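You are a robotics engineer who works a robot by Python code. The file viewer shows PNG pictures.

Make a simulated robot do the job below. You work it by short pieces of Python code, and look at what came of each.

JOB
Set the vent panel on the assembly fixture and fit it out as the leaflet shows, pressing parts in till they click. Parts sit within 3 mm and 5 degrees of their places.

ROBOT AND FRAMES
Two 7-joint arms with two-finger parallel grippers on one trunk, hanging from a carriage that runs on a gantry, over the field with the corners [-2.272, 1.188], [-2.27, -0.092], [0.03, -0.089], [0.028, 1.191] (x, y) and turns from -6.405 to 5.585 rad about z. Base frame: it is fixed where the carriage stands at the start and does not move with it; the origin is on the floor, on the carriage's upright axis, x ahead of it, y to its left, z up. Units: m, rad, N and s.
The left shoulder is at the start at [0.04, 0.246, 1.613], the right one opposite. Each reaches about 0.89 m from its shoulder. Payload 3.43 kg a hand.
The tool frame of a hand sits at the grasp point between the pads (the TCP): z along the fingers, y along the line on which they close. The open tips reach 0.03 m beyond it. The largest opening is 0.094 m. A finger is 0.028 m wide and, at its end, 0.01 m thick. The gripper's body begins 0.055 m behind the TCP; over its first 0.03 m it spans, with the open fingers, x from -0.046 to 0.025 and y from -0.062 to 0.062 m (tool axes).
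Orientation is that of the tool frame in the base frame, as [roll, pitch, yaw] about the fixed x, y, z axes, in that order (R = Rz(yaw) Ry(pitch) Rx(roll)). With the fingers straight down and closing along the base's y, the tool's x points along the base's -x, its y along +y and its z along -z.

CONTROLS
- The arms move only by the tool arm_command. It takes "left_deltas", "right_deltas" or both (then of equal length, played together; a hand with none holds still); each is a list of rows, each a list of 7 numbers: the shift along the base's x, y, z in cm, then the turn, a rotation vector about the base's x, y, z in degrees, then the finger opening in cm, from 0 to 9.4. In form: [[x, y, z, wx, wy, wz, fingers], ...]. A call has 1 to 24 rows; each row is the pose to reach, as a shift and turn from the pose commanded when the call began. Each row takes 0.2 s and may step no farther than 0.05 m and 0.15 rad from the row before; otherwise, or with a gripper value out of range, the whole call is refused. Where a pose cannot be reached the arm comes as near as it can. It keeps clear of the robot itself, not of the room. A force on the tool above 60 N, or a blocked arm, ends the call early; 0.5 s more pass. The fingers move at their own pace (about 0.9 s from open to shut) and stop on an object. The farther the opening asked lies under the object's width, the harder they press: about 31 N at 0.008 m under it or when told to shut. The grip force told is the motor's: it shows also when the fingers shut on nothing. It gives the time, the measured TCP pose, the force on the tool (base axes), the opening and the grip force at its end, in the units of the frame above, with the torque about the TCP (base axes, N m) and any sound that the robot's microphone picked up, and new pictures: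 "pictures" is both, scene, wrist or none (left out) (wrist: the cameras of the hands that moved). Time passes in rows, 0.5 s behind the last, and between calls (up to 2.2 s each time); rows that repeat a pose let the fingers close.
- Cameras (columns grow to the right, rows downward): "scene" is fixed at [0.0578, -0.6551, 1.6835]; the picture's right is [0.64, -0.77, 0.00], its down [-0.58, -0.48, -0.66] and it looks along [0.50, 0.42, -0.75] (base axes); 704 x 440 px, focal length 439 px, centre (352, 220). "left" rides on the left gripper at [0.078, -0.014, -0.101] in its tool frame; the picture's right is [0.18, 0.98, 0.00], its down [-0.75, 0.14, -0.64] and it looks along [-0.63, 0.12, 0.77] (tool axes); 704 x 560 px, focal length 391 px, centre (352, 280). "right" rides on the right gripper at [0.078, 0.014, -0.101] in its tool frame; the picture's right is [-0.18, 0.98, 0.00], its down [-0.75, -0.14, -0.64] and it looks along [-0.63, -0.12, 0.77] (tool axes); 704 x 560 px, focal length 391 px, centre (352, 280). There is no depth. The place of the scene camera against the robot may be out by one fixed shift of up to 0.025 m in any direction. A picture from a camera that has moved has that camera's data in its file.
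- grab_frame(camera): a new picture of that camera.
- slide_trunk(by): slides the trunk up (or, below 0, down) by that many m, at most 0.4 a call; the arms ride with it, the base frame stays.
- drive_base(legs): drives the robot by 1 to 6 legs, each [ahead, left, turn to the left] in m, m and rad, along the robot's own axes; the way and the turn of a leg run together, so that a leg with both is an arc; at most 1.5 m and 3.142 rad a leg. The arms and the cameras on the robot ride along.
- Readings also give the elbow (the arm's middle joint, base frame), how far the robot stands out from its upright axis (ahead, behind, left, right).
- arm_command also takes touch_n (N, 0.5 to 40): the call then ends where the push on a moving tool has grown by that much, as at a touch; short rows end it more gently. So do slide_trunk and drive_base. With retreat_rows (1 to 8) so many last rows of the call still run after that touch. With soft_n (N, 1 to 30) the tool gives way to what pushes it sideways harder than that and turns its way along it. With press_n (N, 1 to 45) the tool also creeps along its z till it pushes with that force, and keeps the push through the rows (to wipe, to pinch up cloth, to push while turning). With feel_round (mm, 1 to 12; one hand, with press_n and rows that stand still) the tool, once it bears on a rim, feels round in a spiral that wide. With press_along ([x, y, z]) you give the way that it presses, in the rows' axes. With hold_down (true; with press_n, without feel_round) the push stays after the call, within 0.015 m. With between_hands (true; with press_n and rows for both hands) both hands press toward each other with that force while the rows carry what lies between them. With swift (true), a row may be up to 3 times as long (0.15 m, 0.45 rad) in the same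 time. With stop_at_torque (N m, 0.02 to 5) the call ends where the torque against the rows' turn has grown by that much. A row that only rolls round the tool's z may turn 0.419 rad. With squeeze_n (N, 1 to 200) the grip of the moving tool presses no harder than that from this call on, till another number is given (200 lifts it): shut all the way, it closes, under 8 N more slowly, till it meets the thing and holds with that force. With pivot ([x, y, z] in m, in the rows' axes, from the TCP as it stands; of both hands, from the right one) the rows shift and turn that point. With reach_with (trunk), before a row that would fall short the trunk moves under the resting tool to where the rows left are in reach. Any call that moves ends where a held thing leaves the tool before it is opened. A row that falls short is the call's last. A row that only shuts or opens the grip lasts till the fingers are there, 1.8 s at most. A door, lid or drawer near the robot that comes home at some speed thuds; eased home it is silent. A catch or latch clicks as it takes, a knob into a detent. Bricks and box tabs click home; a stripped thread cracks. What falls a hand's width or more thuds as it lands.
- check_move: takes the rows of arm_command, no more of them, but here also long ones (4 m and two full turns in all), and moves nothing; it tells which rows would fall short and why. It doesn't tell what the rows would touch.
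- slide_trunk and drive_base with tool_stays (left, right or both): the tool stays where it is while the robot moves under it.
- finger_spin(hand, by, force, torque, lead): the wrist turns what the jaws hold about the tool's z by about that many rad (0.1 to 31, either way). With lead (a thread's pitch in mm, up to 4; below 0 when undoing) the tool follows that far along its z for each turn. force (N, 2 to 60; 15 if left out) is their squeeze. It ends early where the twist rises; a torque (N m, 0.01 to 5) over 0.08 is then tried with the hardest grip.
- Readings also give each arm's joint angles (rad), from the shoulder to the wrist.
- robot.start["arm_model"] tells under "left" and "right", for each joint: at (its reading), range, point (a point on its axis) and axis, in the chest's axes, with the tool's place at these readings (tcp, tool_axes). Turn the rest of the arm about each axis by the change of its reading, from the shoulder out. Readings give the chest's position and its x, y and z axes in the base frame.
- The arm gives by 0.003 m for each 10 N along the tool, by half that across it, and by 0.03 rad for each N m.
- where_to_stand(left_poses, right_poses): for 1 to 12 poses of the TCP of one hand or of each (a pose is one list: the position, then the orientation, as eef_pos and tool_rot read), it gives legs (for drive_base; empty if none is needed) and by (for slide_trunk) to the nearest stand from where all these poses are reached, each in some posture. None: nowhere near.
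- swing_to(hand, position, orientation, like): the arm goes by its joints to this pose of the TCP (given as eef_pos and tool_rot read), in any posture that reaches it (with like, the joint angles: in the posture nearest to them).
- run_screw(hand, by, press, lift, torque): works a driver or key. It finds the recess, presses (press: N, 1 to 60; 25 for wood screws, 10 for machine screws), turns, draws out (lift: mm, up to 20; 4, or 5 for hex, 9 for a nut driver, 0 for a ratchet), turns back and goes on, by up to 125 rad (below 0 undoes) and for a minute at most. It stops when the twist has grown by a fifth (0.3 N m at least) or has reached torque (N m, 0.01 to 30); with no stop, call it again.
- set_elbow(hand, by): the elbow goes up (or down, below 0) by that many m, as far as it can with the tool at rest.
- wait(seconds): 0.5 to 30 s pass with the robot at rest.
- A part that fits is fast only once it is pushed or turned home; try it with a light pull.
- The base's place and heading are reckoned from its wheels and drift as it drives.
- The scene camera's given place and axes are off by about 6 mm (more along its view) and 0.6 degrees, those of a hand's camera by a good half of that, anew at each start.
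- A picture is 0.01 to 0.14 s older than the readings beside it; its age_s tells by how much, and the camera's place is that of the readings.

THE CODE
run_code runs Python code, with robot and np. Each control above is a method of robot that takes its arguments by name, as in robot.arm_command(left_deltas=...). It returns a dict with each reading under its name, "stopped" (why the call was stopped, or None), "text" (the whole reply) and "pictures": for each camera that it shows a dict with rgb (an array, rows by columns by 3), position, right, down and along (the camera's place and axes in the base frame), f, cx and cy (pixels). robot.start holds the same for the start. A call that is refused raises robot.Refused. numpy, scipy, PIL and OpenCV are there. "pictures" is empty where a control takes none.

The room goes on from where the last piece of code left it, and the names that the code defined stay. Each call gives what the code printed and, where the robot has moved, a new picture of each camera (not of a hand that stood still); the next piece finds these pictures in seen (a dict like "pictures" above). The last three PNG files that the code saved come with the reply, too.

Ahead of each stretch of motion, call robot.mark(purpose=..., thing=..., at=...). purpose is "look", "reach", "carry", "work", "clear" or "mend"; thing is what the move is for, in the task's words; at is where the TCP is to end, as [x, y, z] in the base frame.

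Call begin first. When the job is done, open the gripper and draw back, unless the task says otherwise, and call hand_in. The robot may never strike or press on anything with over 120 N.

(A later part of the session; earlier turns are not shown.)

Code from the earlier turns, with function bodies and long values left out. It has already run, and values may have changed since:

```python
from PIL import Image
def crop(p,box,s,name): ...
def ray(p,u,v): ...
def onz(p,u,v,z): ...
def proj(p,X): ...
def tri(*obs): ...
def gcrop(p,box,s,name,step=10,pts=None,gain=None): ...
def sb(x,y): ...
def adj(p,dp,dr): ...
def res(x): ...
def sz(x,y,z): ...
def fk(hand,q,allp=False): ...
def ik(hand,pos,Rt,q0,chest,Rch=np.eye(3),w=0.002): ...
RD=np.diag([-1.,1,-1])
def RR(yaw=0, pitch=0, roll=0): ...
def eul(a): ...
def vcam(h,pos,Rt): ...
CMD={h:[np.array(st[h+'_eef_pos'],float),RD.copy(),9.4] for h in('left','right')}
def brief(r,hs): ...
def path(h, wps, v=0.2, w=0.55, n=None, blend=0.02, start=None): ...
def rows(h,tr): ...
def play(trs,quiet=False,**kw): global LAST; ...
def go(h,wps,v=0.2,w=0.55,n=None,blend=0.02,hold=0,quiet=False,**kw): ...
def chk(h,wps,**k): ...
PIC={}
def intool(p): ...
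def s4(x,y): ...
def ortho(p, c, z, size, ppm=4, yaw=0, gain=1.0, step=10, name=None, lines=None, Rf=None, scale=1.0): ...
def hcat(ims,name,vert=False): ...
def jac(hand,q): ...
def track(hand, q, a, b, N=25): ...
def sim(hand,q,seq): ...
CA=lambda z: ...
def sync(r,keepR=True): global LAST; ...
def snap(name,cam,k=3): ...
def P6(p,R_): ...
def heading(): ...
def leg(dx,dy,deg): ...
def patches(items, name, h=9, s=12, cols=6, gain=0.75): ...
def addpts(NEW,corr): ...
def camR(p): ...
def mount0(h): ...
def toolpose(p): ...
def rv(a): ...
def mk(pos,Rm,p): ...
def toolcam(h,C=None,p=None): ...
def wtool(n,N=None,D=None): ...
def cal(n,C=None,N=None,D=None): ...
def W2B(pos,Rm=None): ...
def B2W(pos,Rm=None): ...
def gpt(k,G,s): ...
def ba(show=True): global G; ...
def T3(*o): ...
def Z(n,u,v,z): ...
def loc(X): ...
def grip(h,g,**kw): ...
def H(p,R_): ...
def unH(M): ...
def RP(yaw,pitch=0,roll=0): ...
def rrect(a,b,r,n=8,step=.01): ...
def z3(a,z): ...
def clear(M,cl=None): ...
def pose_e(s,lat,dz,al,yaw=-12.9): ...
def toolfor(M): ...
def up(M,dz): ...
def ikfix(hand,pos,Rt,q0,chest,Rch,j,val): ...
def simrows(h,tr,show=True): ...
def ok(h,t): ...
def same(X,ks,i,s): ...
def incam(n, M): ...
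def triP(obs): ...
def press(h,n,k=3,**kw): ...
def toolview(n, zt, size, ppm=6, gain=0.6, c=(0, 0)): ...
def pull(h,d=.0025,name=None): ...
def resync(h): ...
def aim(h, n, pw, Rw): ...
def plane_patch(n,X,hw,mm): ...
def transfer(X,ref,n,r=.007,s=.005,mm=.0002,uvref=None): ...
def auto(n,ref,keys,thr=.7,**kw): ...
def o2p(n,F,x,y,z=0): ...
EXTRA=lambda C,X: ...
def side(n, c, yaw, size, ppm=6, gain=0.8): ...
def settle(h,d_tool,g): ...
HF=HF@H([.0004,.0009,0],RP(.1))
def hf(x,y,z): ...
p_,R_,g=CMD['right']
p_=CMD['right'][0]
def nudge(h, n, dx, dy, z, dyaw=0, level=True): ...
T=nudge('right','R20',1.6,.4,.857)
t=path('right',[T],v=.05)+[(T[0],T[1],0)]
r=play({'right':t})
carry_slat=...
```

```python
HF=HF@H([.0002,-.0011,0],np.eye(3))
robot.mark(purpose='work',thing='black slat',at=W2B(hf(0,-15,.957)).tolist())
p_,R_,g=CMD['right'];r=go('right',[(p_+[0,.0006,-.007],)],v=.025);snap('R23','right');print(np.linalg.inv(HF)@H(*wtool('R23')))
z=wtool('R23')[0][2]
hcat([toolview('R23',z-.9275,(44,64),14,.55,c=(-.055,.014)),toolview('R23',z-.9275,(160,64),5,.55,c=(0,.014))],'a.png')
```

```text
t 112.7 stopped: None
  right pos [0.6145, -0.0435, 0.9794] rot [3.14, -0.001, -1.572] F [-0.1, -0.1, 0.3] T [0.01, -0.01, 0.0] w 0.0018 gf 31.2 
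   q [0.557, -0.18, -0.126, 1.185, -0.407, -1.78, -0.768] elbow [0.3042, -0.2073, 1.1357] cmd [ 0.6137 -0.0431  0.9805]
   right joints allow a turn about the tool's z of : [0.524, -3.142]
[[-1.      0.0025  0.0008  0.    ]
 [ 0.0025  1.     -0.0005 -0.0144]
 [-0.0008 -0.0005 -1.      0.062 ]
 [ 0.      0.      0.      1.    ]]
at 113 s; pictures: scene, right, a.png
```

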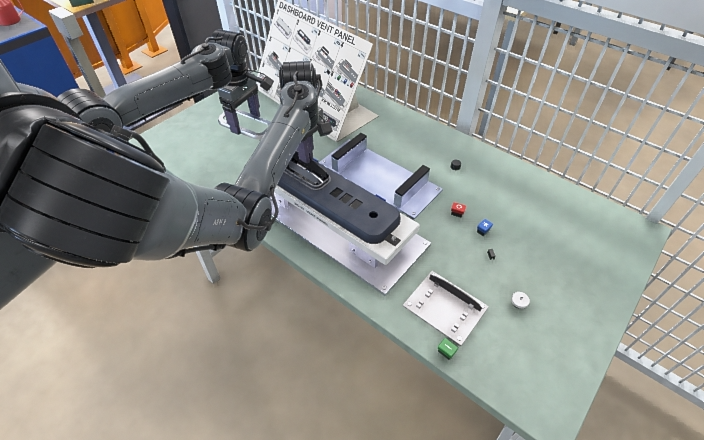

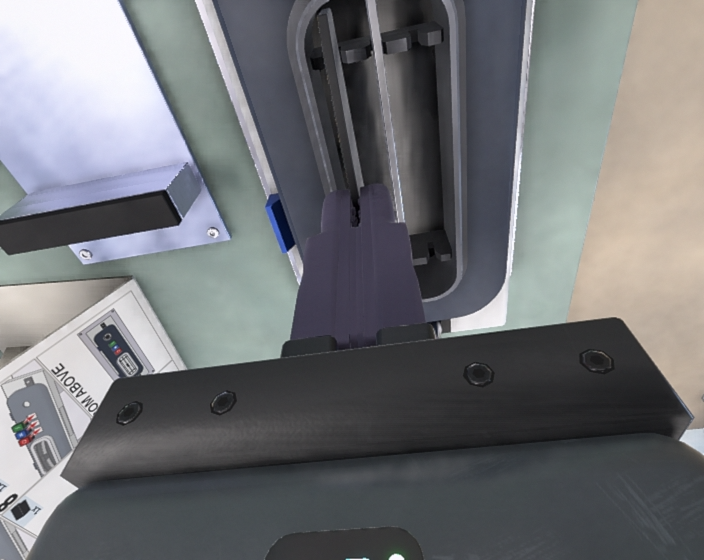

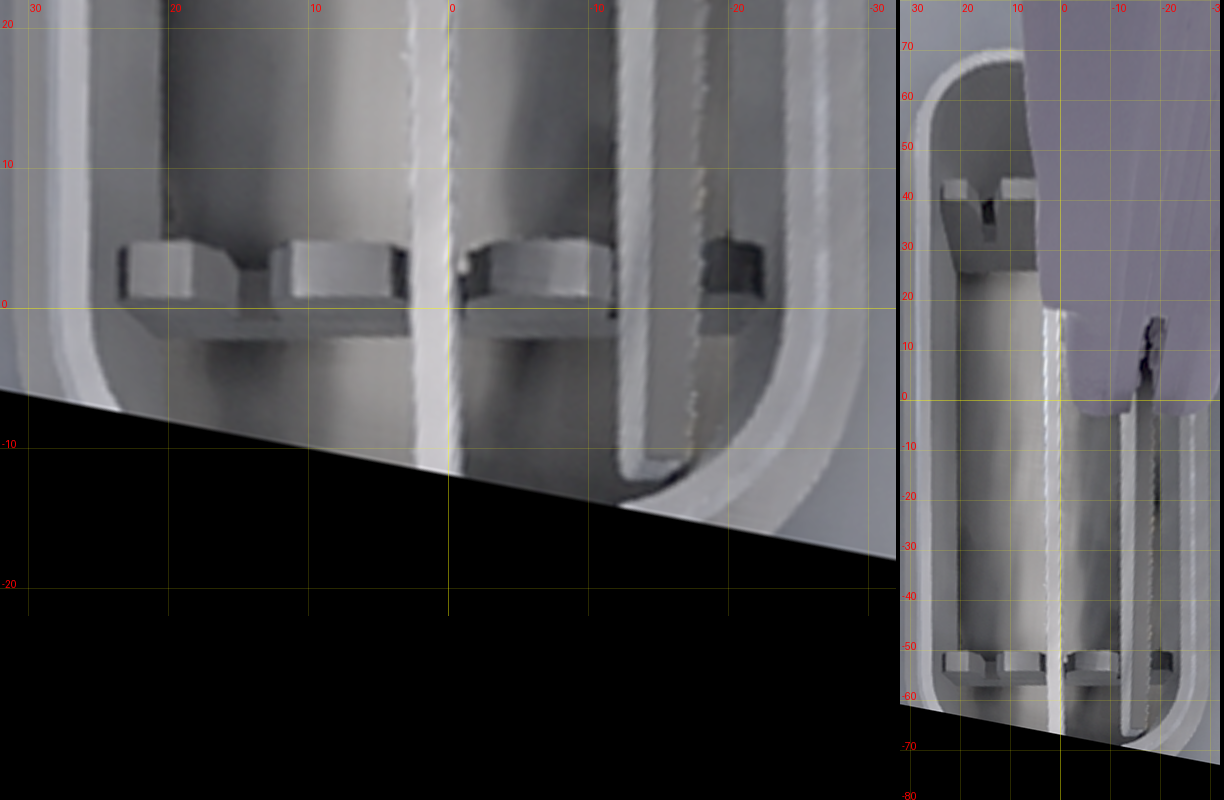

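```python
p_,R_,g=CMD['right'];r=go('right',[(p_+[0,-.0004,-.002],),(p_+[0,-.0004,-.026],)],v=.02,blend=0,touch_n=2.5);snap('R24','right');print(np.linalg.inv(HF)@H(*wtool('R24')))
z=wtool('R24')[0][2]
hcat([toolview('R24',z-.9275,(44,64),14,.55,c=(-.055,.014)),toolview('R24',z-.9275,(160,64),5,.55,c=(0,.014))],'a.png')
```

```text
t 115.0 stopped: stopped in row 9 (right hand): the force on the tool changed by as much as was asked; the commanded pose now lies on the row's line, as far along as the tool got
  right pos [0.6151, -0.0438, 0.9587] rot [3.14, -0.001, -1.572] F [0.7, 0.1, 1.2] T [-0.02, -0.02, -0.02] w 0.0018 gf 30.8 
   q [0.553, -0.162, -0.147, 1.133, -0.403, -1.717, -0.761] elbow [0.2994, -0.2123, 1.1312] cmd [ 0.6151 -0.0438  0.9587]
   right joints allow a turn about the tool's z of : [4.363, -3.316]
   stopped in row 9 (right hand) : the force on the tool changed by as much as was asked; the commanded pose now lies on the row's line, as far along as the tool got
[[-1.      0.0021  0.0013 -0.0002]
 [ 0.0021  1.      0.0002 -0.0152]
 [-0.0013  0.0002 -1.      0.0405]
 [ 0.      0.      0.      1.    ]]
at 115 s; pictures: scene, right, a.png
```

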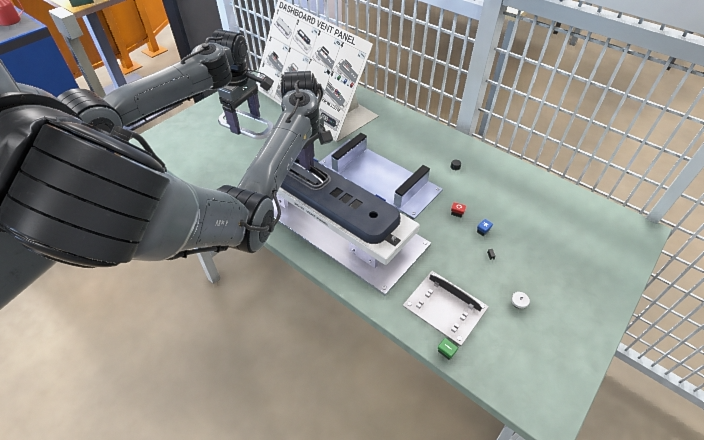

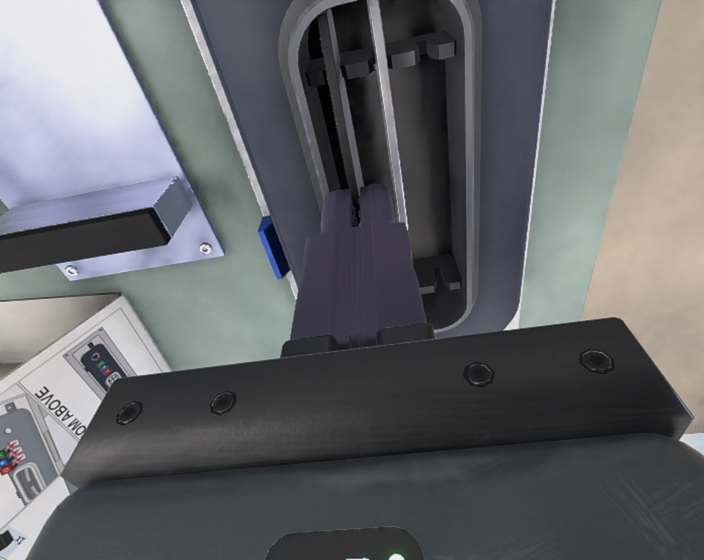

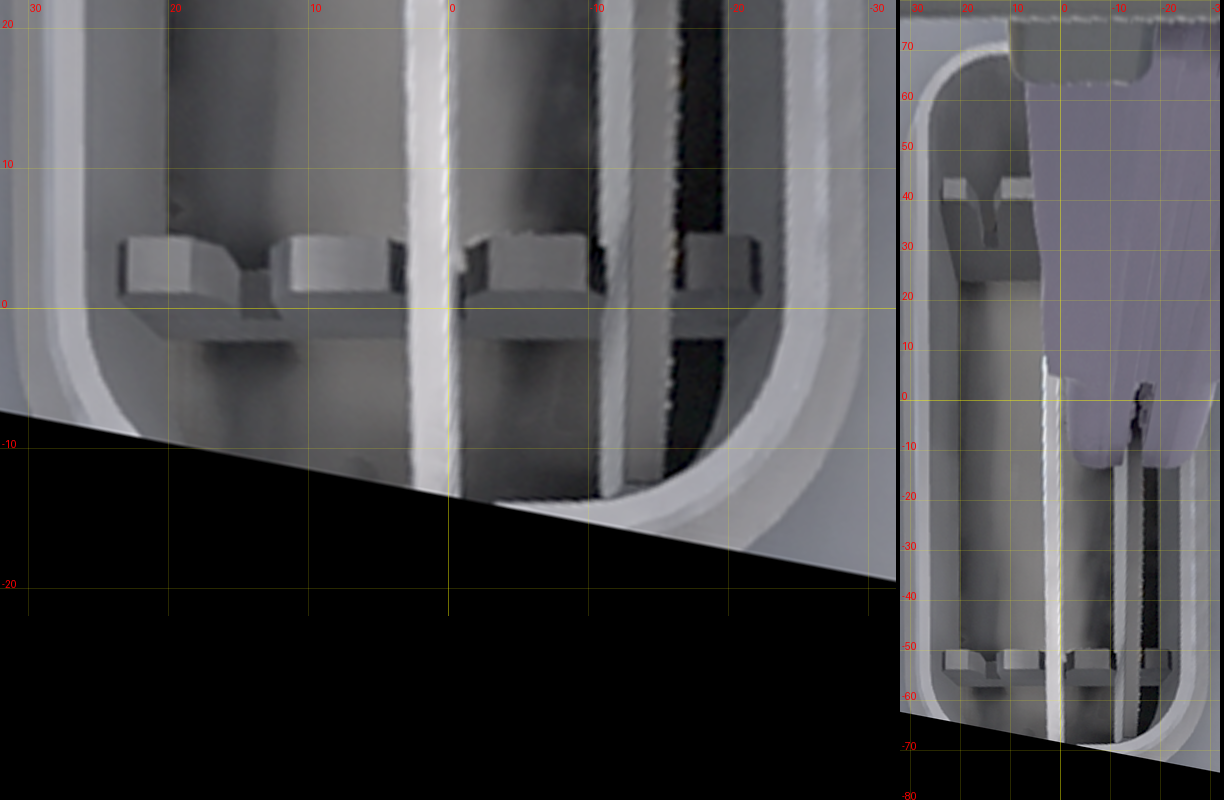

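```python
robot.mark(purpose='clear',thing='black slat',at=W2B(hf(0,-15,.985)).tolist())
r=grip('right',.5);snap('R25','right')
z=wtool('R25')[0][2]
hcat([toolview(n,z-.9275,(90,44),14,.55,c=(-.03,.004)) for n in('R24','R25')],'a.png')
```

```text
t 116.0 stopped: None
  right pos [0.6151, -0.044, 0.9587] rot [-3.141, -0.001, -1.572] F [0.5, -0.6, 0.7] T [-0.01, -0.01, 0.0] w 0.0057 gf 0.1 
   q [0.553, -0.161, -0.148, 1.134, -0.403, -1.717, -0.761] elbow [0.2994, -0.2123, 1.1312] cmd [ 0.6151 -0.0438  0.9587]
   left_mean force : [0.07, -0.14, -0.32]
   right_mean force : [0.84, 0.2, 0.34]
   right joints allow a turn about the tool's z of : [4.363, -3.316]
at 116 s; pictures: scene, right, a.png
```

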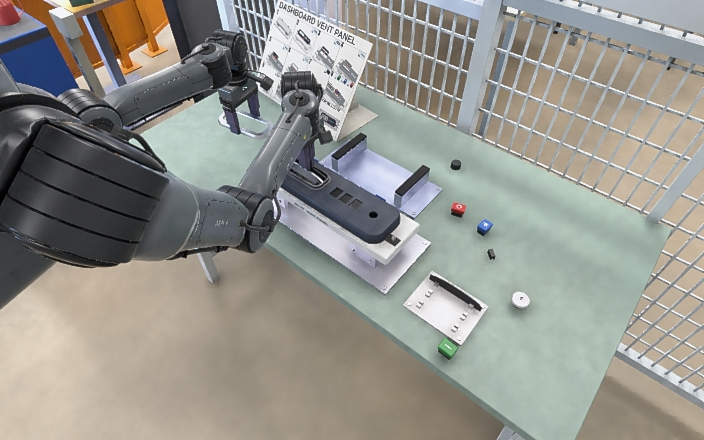

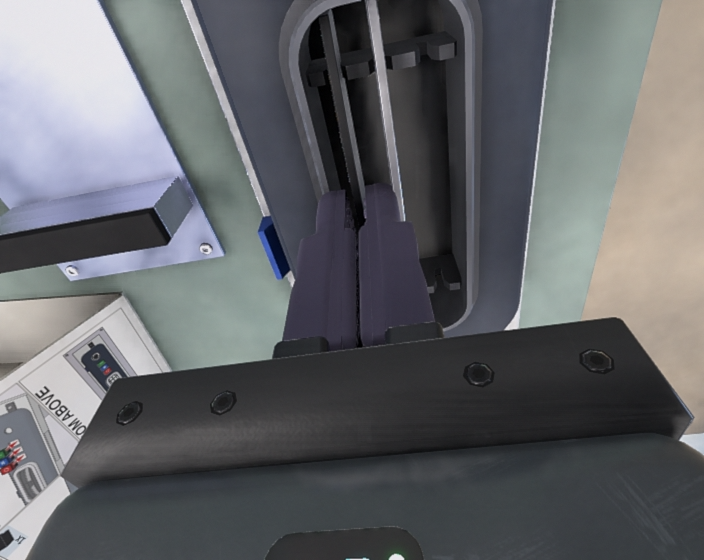

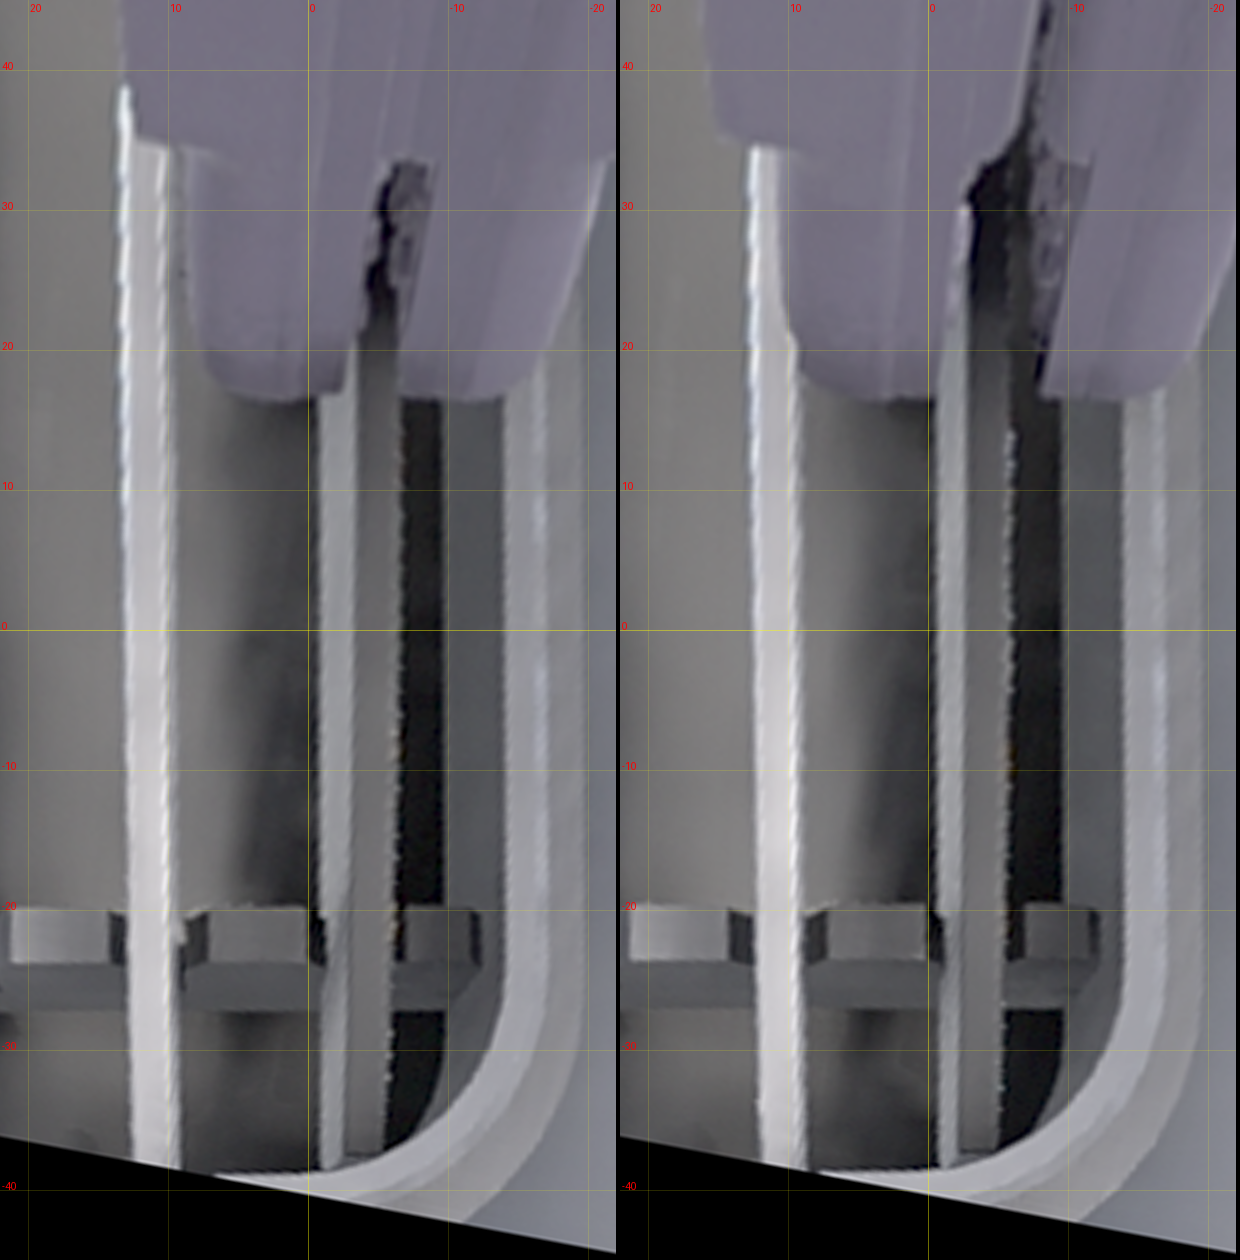

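```python
resync('right');p_=CMD['right'][0]
t_,Rt=wtool('R20');e=t_+Rt@RD@[-.0662,-.0235,-.05];c2=e+[0,.067,0];print(c2)
robot.mark(purpose='reach',thing='black slat',at=W2B([c2[0],c2[1],.858]).tolist())
t=path('right',[(p_+[0,0,.02],None,.5),(p_+[0,-.05,.03],None,1.4),([c2[0],-.39,.975],),W2B([c2[0],c2[1],.90],RR(90)),W2B([c2[0],c2[1],.87],RR(90))],blend=.008)
if ok('right',t):
    play({'right':t});snap('R26','right');snap('S10','scene');print(wtool('R26'));z=wtool('R26')[0][2]
    hcat([toolview('R26',z-zz,(160,50),7,.7) for zz in(.8225,.8315)],'a.png')
```

```text
[ 0.6074 -0.4989  0.8225]
t 119.4 stopped: None
  right pos [0.6076, -0.5004, 0.8693] rot [3.14, 0.001, -1.572] F [-0.6, -0.5, 0.3] T [-0.01, 0.0, 0.01] w 0.0138 gf 0.1 
   q [0.374, 0.293, 0.564, 1.051, -0.59, -1.511, -1.408] elbow [0.2753, -0.392, 1.111] cmd [ 0.607  -0.4979  0.87  ]
   right joints allow a turn about the tool's z of : [6.283, -2.793]
(array([ 0.608 , -0.5011,  0.8692]), array([[-0.0013, -1.    ,  0.    ],
       [-1.    ,  0.0013,  0.0015],
       [-0.0015, -0.    , -1.    ]]))
at 119 s; pictures: scene, right, a.png
```

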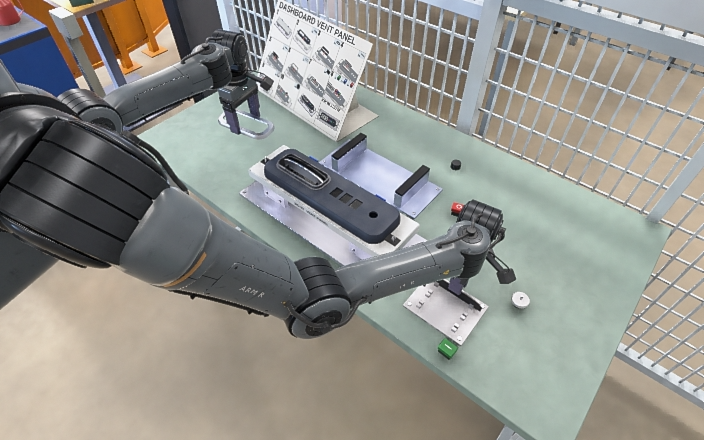

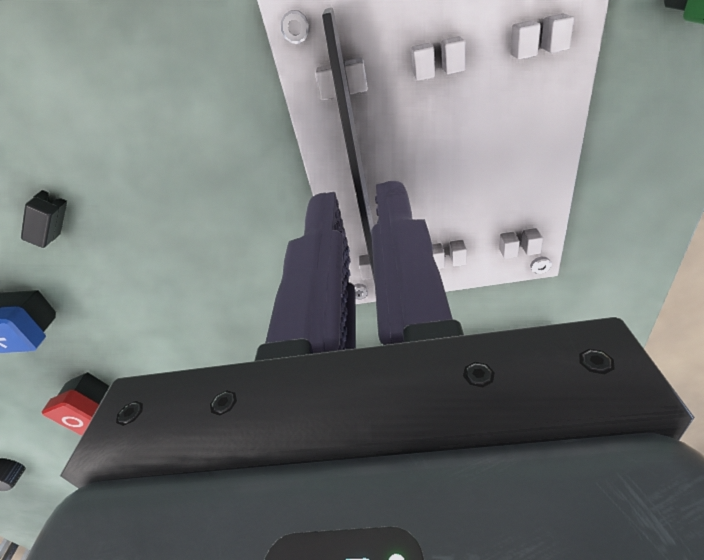

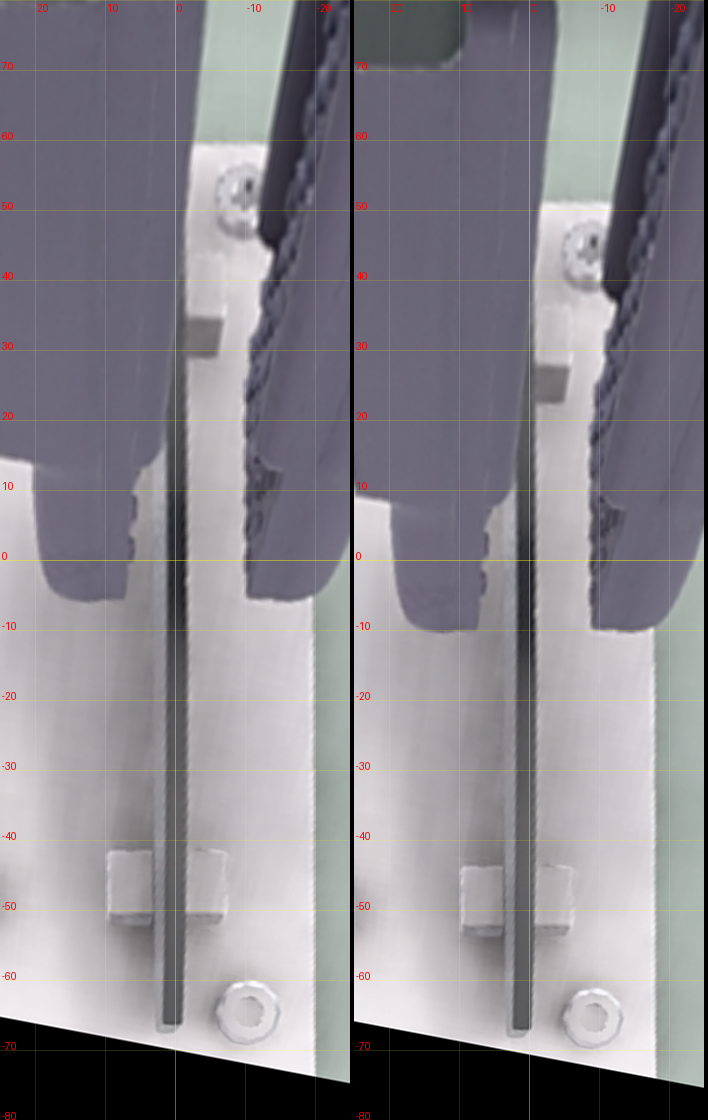

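```python
T=nudge('right','R26',.8,.5,.8575)
t=path('right',[T],v=.05)+[(T[0],T[1],0)]
r=play({'right':t});snap('R27','right');print(wtool('R27'))
if .001<r['right_grip_width']<.003:
    robot.mark(purpose='carry',thing='black slat',at=W2B(hf(0,15,.958)).tolist())
    zg=wtool('R27')[0][2]
    carry_slat(15,zg-.804+.9315);snap('R28','right');print(np.linalg.inv(HF)@H(*wtool('R28')));z=wtool('R28')[0][2]
    hcat([toolview('R28',z-.928,(44,64),14,.55,c=(-.055,-.015)),toolview('R28',z-.928,(160,64),5,.55,c=(0,-.015))],'a.png')
```

```text
t 120.9 stopped: None
  right pos [0.6055, -0.4977, 0.8583] rot [-3.141, 0.001, -1.571] F [0.6, 0.3, -0.4] T [0.01, -0.02, -0.03] w 0.0018 gf 31.4 
   q [0.368, 0.3, 0.543, 1.021, -0.578, -1.477, -1.405] elbow [0.2744, -0.3988, 1.1096] cmd [ 0.6065 -0.4971  0.8583]
   right joints allow a turn about the tool's z of : [6.283, -2.793]
(array([ 0.606 , -0.4989,  0.8583]), array([[-0.0017, -1.    ,  0.0019],
       [-1.    ,  0.0017,  0.0022],
       [-0.0022, -0.0019, -1.    ]]))
t 124.6 stopped: None
  right pos [0.585, -0.0425, 0.9851] rot [3.137, -0.005, -1.573] F [0.4, 0.7, 0.0] T [0.03, -0.01, -0.01] w 0.0017 gf 30.7 
   q [0.475, -0.204, -0.115, 1.314, -0.489, -1.85, -0.698] elbow [0.2763, -0.2057, 1.1183] cmd [ 0.5848 -0.0435  0.9858]
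   right joints allow a turn about the tool's z of : [0.175, -1.745]
[[-1.      0.0027 -0.0036  0.0009]
 [ 0.0027  1.      0.0026  0.0144]
 [ 0.0036  0.0026 -1.      0.0672]
 [ 0.      0.      0.      1.    ]]
at 125 s; pictures: scene, right, a.png
```

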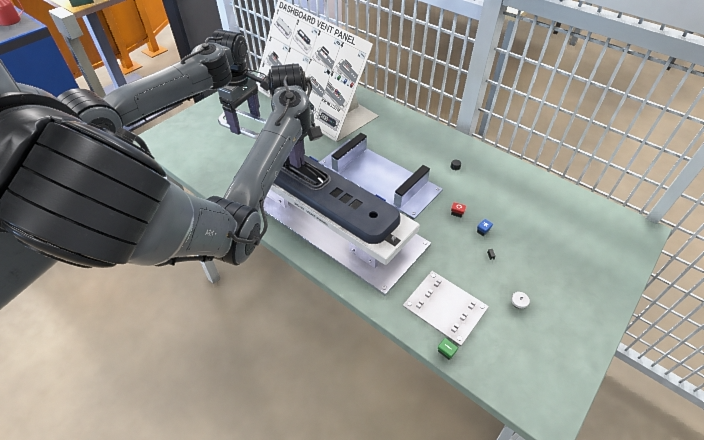

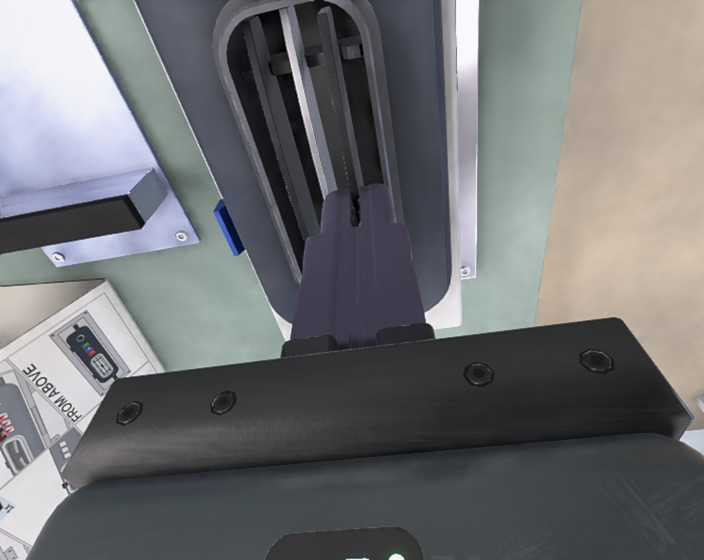

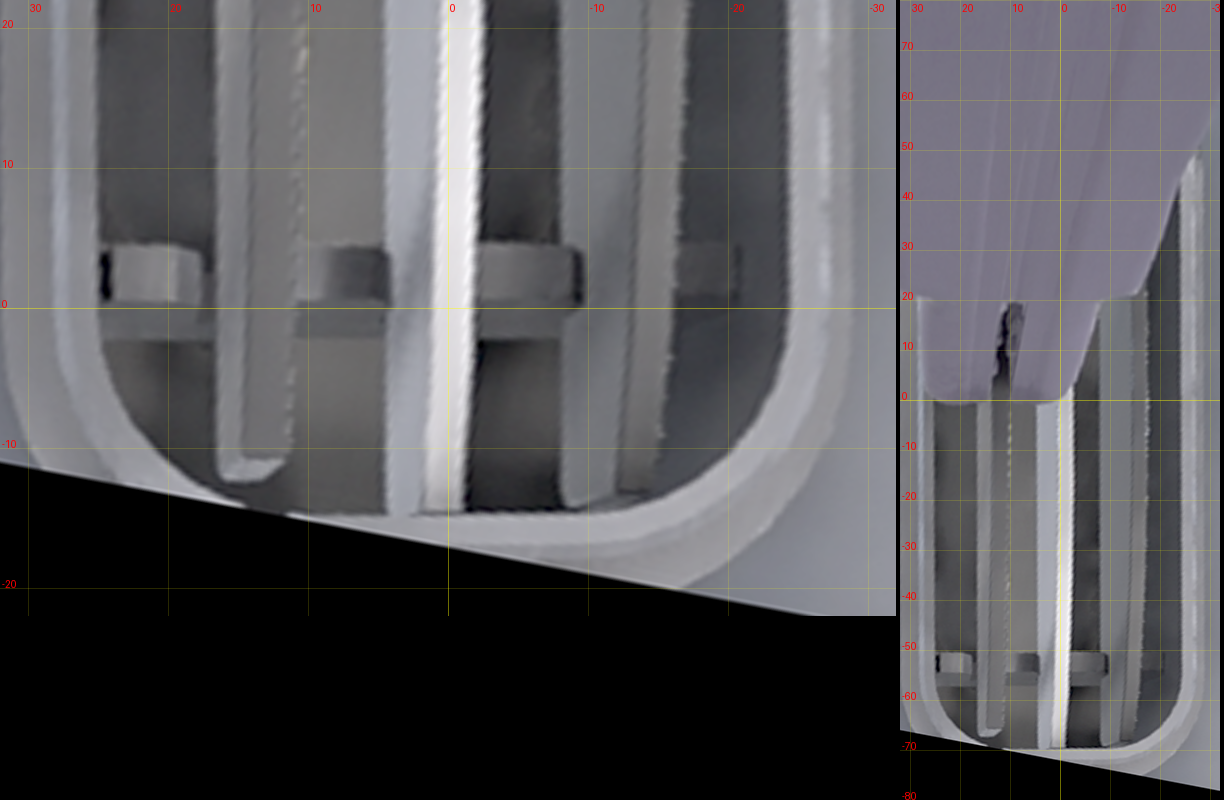

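```python
robot.mark(purpose='work',thing='black slat',at=W2B(hf(0,15,.959)).tolist())
p_,R_,g=CMD['right'];r=go('right',[(p_+[-.0002,-.0005,-.002],),(p_+[-.0002,-.0005,-.030],)],v=.02,blend=0,touch_n=2.5);snap('R29','right');print(np.linalg.inv(HF)@H(*wtool('R29')))
z=wtool('R29')[0][2]
hcat([toolview('R29',z-.928,(44,64),14,.55,c=(-.055,-.015)),toolview('R29',z-.928,(160,64),5,.55,c=(0,-.015))],'a.png')
```

```text
t 126.0 stopped: stopped in row 5 (right hand): the force on the tool changed by as much as was asked; the commanded pose now lies on the row's line, as far along as the tool got
  right pos [0.5829, -0.0441, 0.9785] rot [3.14, 0.0, -1.571] F [1.2, 1.6, -2.0] T [0.11, -0.12, 0.03] w 0.0017 gf 30.8 
   q [0.464, -0.195, -0.12, 1.307, -0.492, -1.826, -0.696] elbow [0.2736, -0.2092, 1.1138] cmd [ 0.5829 -0.0441  0.9785]
   right joints allow a turn about the tool's z of : [0.175, -2.967]
   stopped in row 5 (right hand) : the force on the tool changed by as much as was asked; the commanded pose now lies on the row's line, as far along as the tool got
[[-1.      0.0022  0.0002 -0.0003]
 [ 0.0022  1.     -0.0002  0.0169]
 [-0.0002 -0.0002 -1.      0.0599]
 [ 0.      0.      0.      1.    ]]
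at 126 s; pictures: scene, right, a.png
```

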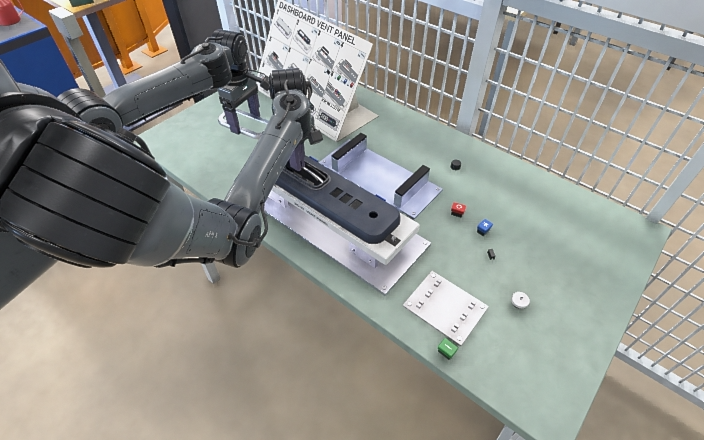

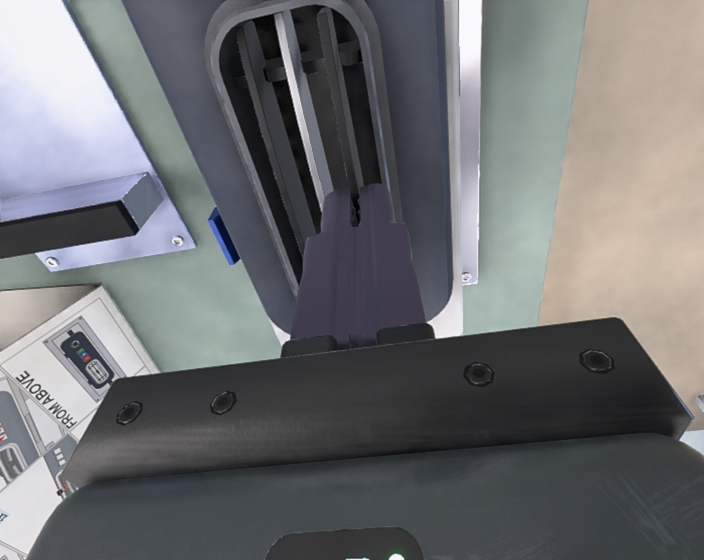

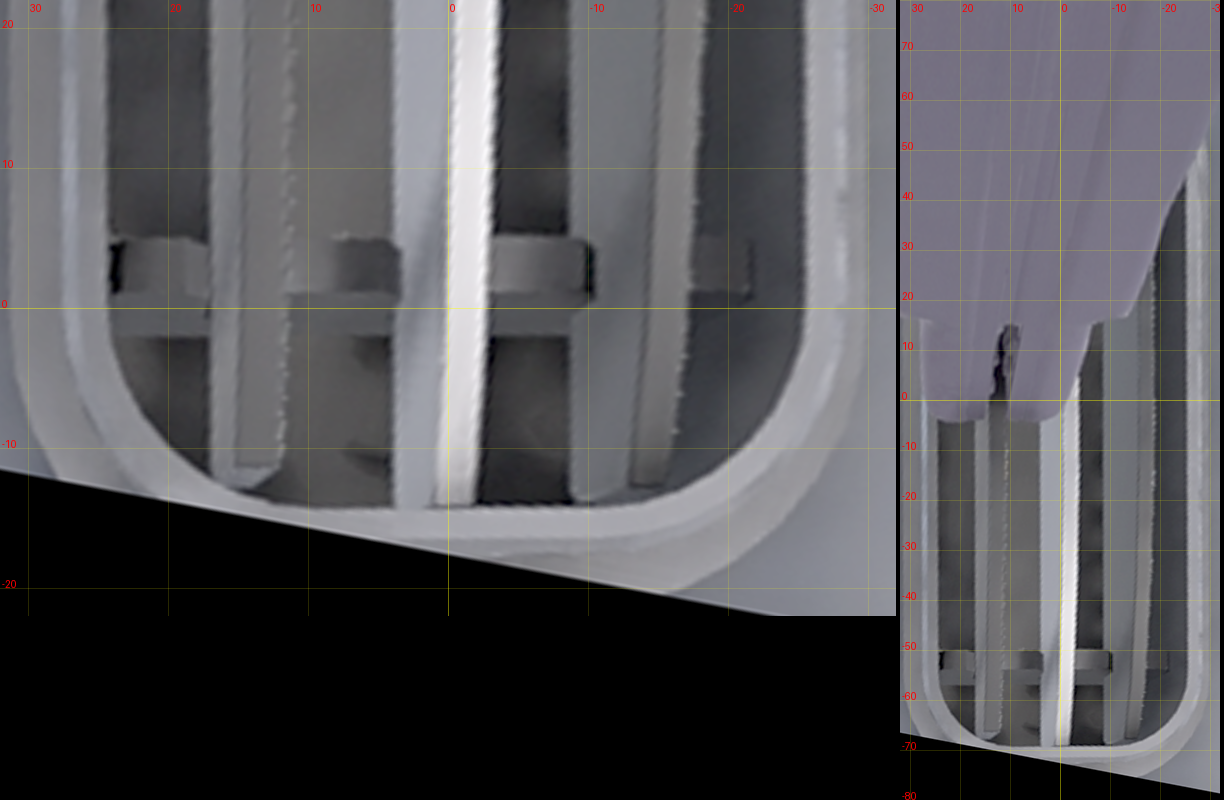

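```python
p_,R_,g=CMD['right'];r=go('right',[(p_+[.0010,.0005,-.001],),(p_+[.0010,.0005,-.0225],)],v=.02,blend=0,touch_n=5);snap('R30','right');print(np.linalg.inv(HF)@H(*wtool('R30')))
z=wtool('R30')[0][2]
hcat([toolview('R30',z-.928,(44,64),14,.55,c=(-.055,-.015)),toolview('R30',z-.928,(160,64),5,.55,c=(0,-.015))],'a.png')
```

```text
t 128.3 stopped: stopped in row 8 (right hand): the force on the tool changed by as much as was asked; the commanded pose now lies on the row's line, as far along as the tool got
  right pos [0.5836, -0.0428, 0.9587] rot [3.14, 0.0, -1.571] F [0.6, -0.1, 0.8] T [0.03, 0.03, 0.02] w 0.0017 gf 30.7 
   q [0.464, -0.178, -0.138, 1.262, -0.487, -1.772, -0.688] elbow [0.2746, -0.2136, 1.1151] cmd [ 0.5836 -0.0428  0.9587]
   right joints allow a turn about the tool's z of : [0.349, -3.142]
   stopped in row 8 (right hand) : the force on the tool changed by as much as was asked; the commanded pose now lies on the row's line, as far along as the tool got
[[-1.      0.0009  0.0011  0.0008]
 [ 0.0009  1.     -0.0004  0.0155]
 [-0.0011 -0.0004 -1.      0.0406]
 [ 0.      0.      0.      1.    ]]
at 128 s; pictures: scene, right, a.png
```

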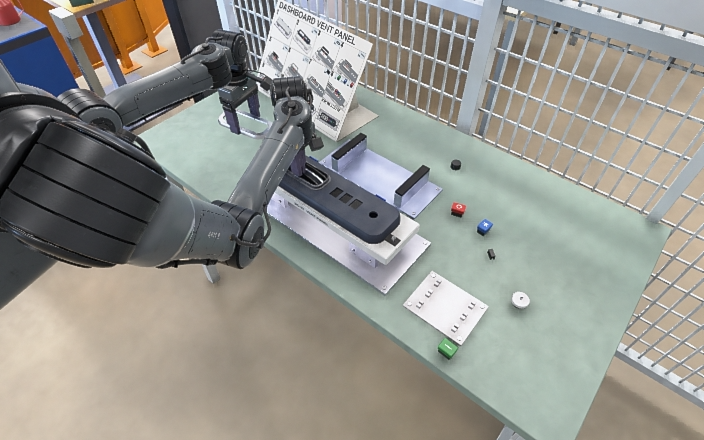

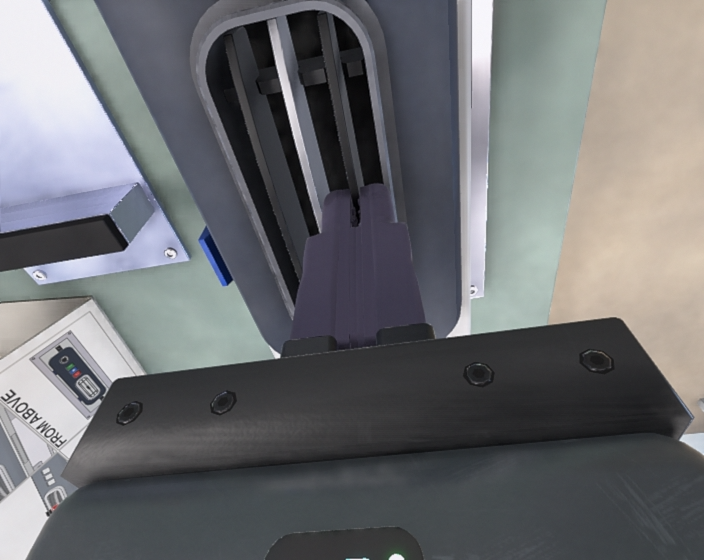

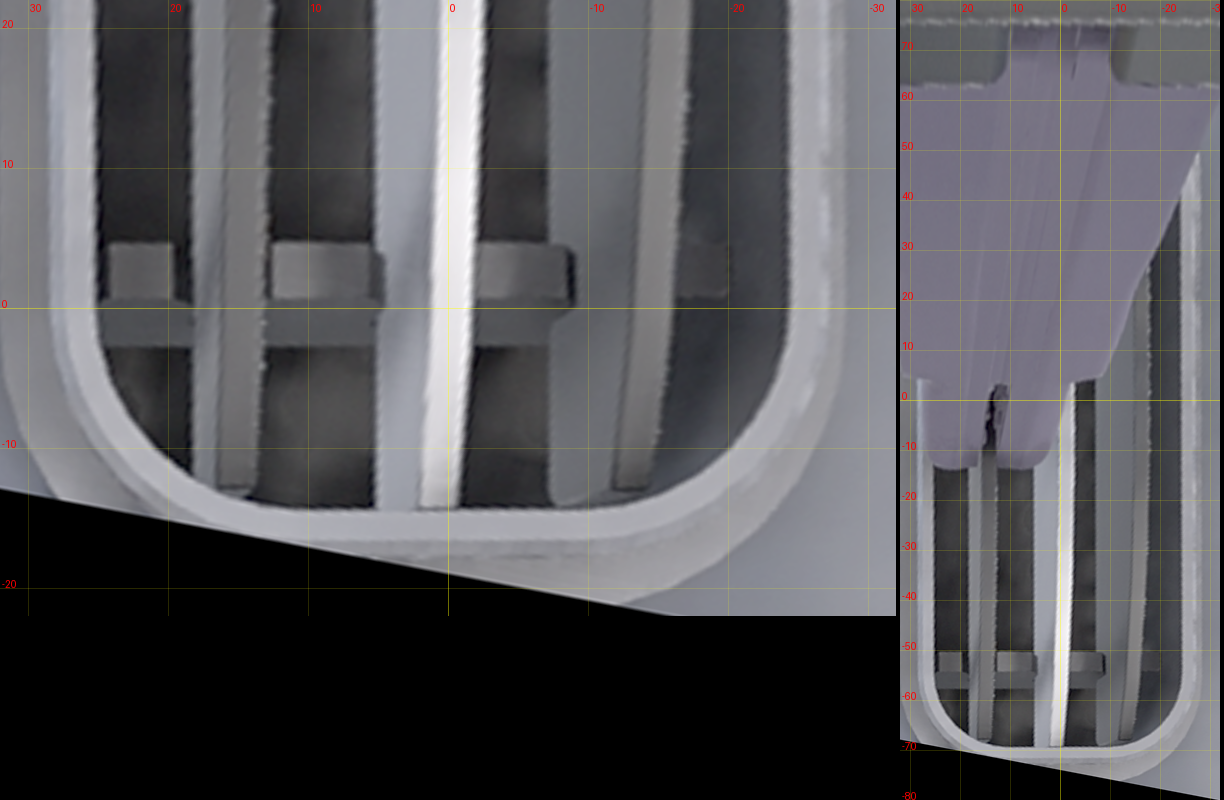

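```python
robot.mark(purpose='clear',thing='black slat',at=W2B(hf(0,15,.985)).tolist())
r=grip('right',.5);snap('R31','right');resync('right')
A_=[ortho(n,(.76,-.507),.812,(60,60),5,0,.6) for n in('R6','R26','R20','S10')]
B_=[ortho(n,(.828,-.376),.829,(60,60),5,0,.8) for n in('R6','R9','L6','S2')]
C_=[ortho(n,(.817,-.458),.829,(60,60),5,0,.8) for n in('R6','R1','R26','S2')]
D_=[ortho(n,(.683,-.62),.82,(60,60),5,0,1) for n in('R6','R1','S2')]+[ortho('S2',(.48,-.557),.829,(60,60),5,0,.8)]
for i,l in enumerate((A_,B_,C_,D_)):hcat(l,f'/tmp/t{i}.png')
hcat([Image.open(f'/tmp/t{i}.png') for i in range(4)],'a.png',True)
gcrop(PIC['R26'],(10,180,80,255),10,'b.png',10,gain=.5)
gcrop(PIC['R1'],(80,85,155,150),10,'c.png',10,gain=.8)
```

```text
t 129.2 stopped: None
  right pos [0.5834, -0.0428, 0.9586] rot [3.14, 0.0, -1.571] F [0.4, -0.2, 0.8] T [0.01, 0.02, 0.01] w 0.0056 gf 0.0 
   q [0.464, -0.178, -0.14, 1.26, -0.487, -1.772, -0.688] elbow [0.2746, -0.2136, 1.1151] cmd [ 0.5836 -0.0428  0.9587]
   left_mean force : [0.15, -0.08, -0.46]
   right_mean force : [-0.72, 0.0, 0.44]
   right joints allow a turn about the tool's z of : [0.349, -3.142]
at 129 s; pictures: scene, right, a.png, b.png, c.png
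```

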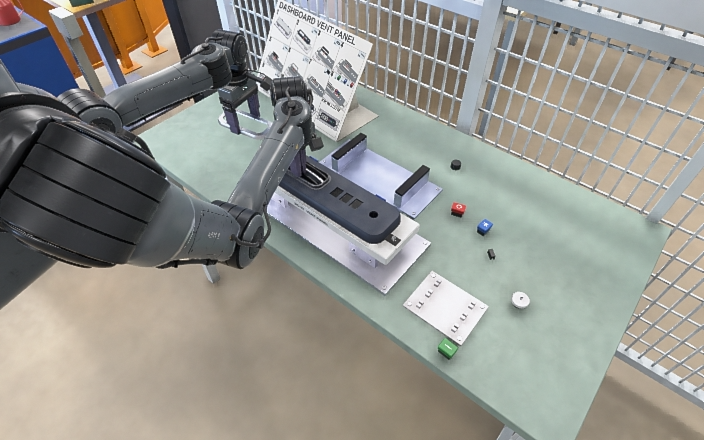

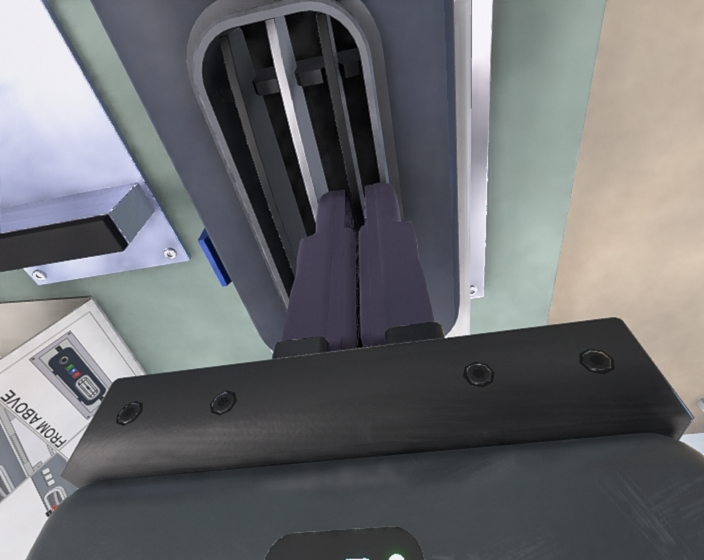

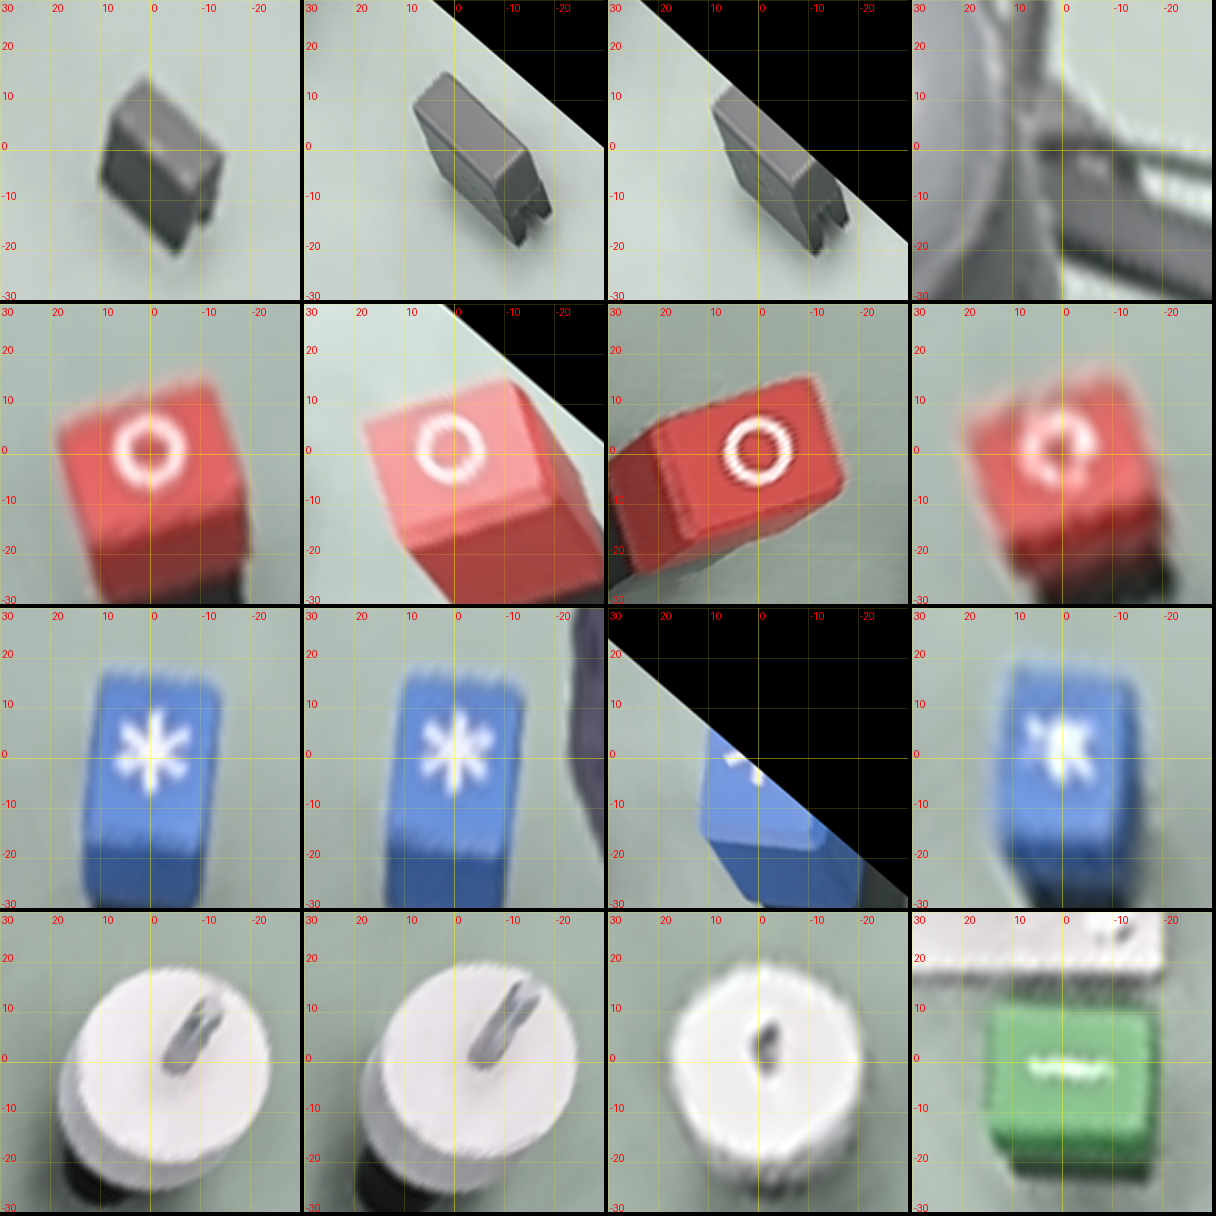

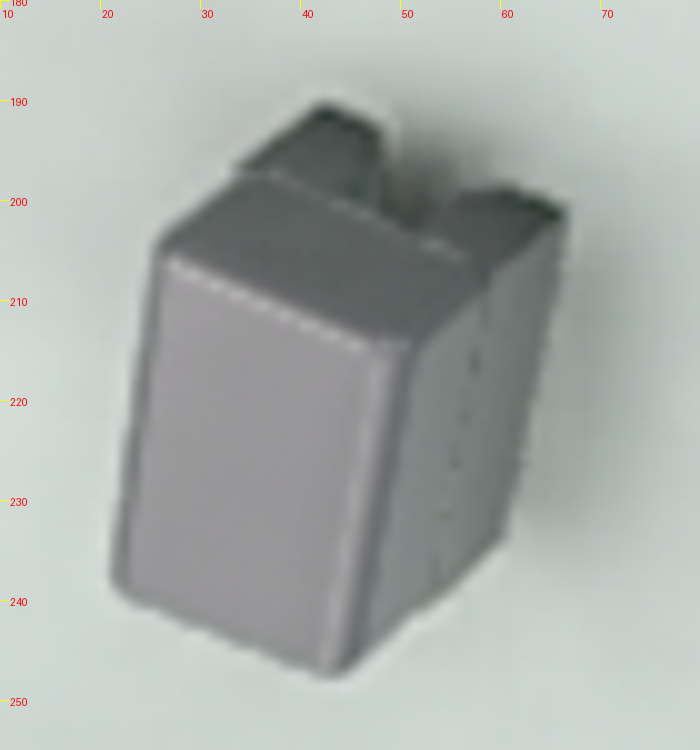

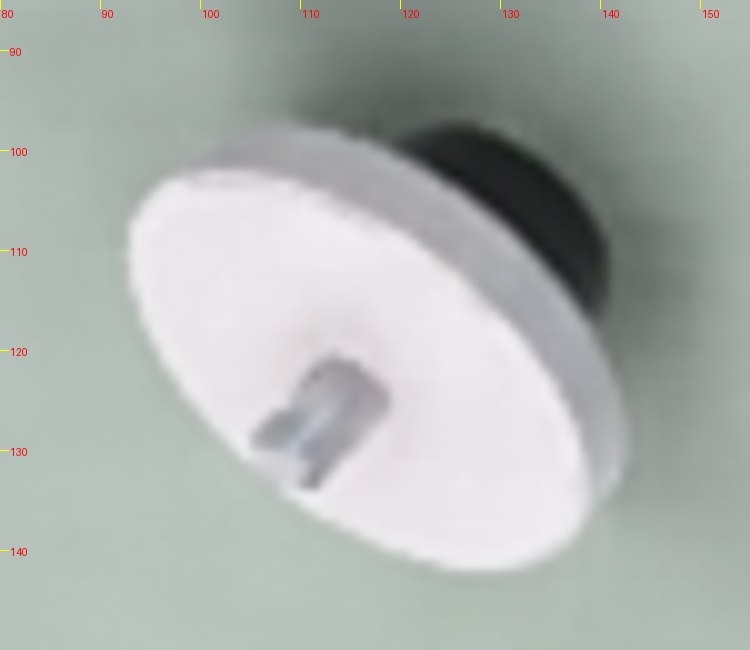

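```python
p_=CMD['right'][0];resync('left')
tr=path('right',[(p_+[0,0,.02],None,.5),(p_+[.012,-.05,.026],None,1.5),([.66,-.33,.975],RR(64),2.4),([.715,-.47,.935],RR(48),2.6)],blend=.008)
tl=path('left',[W2B(hf(0,0,.969),HF[:3,:3]@RD)],n=len(tr)-4);tl=[tuple(CMD['left'])]*4+tl
robot.mark(purpose='carry',thing='bezel',at=W2B(hf(0,0,.951)).tolist())
s=robot.check_move(left_deltas=rows('left',tl),right_deltas=rows('right',tr))['text'];print(s)
if s.startswith('every'):
    play({'left':tl,'right':tr});snap('L36','left');snap('R32','right');print(np.linalg.inv(HF)@H(*wtool('L36')));z=wtool('L36')[0][2]
    hcat([toolview('L36',.0215,(170,100),6,1),toolview('L36',z-.9182,(170,130),6,.6)],'a.png')
```

```text
every row is in reach
t 134.0 stopped: None
  left pos [0.5987, -0.0437, 0.9697] rot [-3.139, -0.005, -1.566] F [-0.4, -0.8, 0.0] T [0.0, 0.01, 0.01] w 0.0729 gf 30.8 
   q [0.757, -0.347, -0.344, 0.756, -0.569, -1.571, 2.426] elbow [0.2729, 0.0956, 1.1867] cmd [ 0.5998 -0.0435  0.969 ]
  right pos [0.7167, -0.4704, 0.9347] rot [3.139, -0.004, -2.302] F [0.7, -0.5, -0.7] T [0.02, 0.07, 0.01] w 0.027 gf 0.1 
   q [0.756, 0.365, 0.323, 0.654, -0.293, -1.48, -0.831] elbow [0.3706, -0.3922, 1.1921] cmd [ 0.715 -0.47   0.935]
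   left joints allow a turn about the tool's z of : [5.934, 0.0]
   right joints allow a turn about the tool's z of : [4.887, -2.618]
[[-1.     -0.004  -0.0036 -0.0005]
 [-0.004   1.     -0.0036  0.0018]
 [ 0.0036 -0.0036 -1.      0.0515]
 [ 0.      0.      0.      1.    ]]
at 134 s; pictures: scene, right, left, a.png
```

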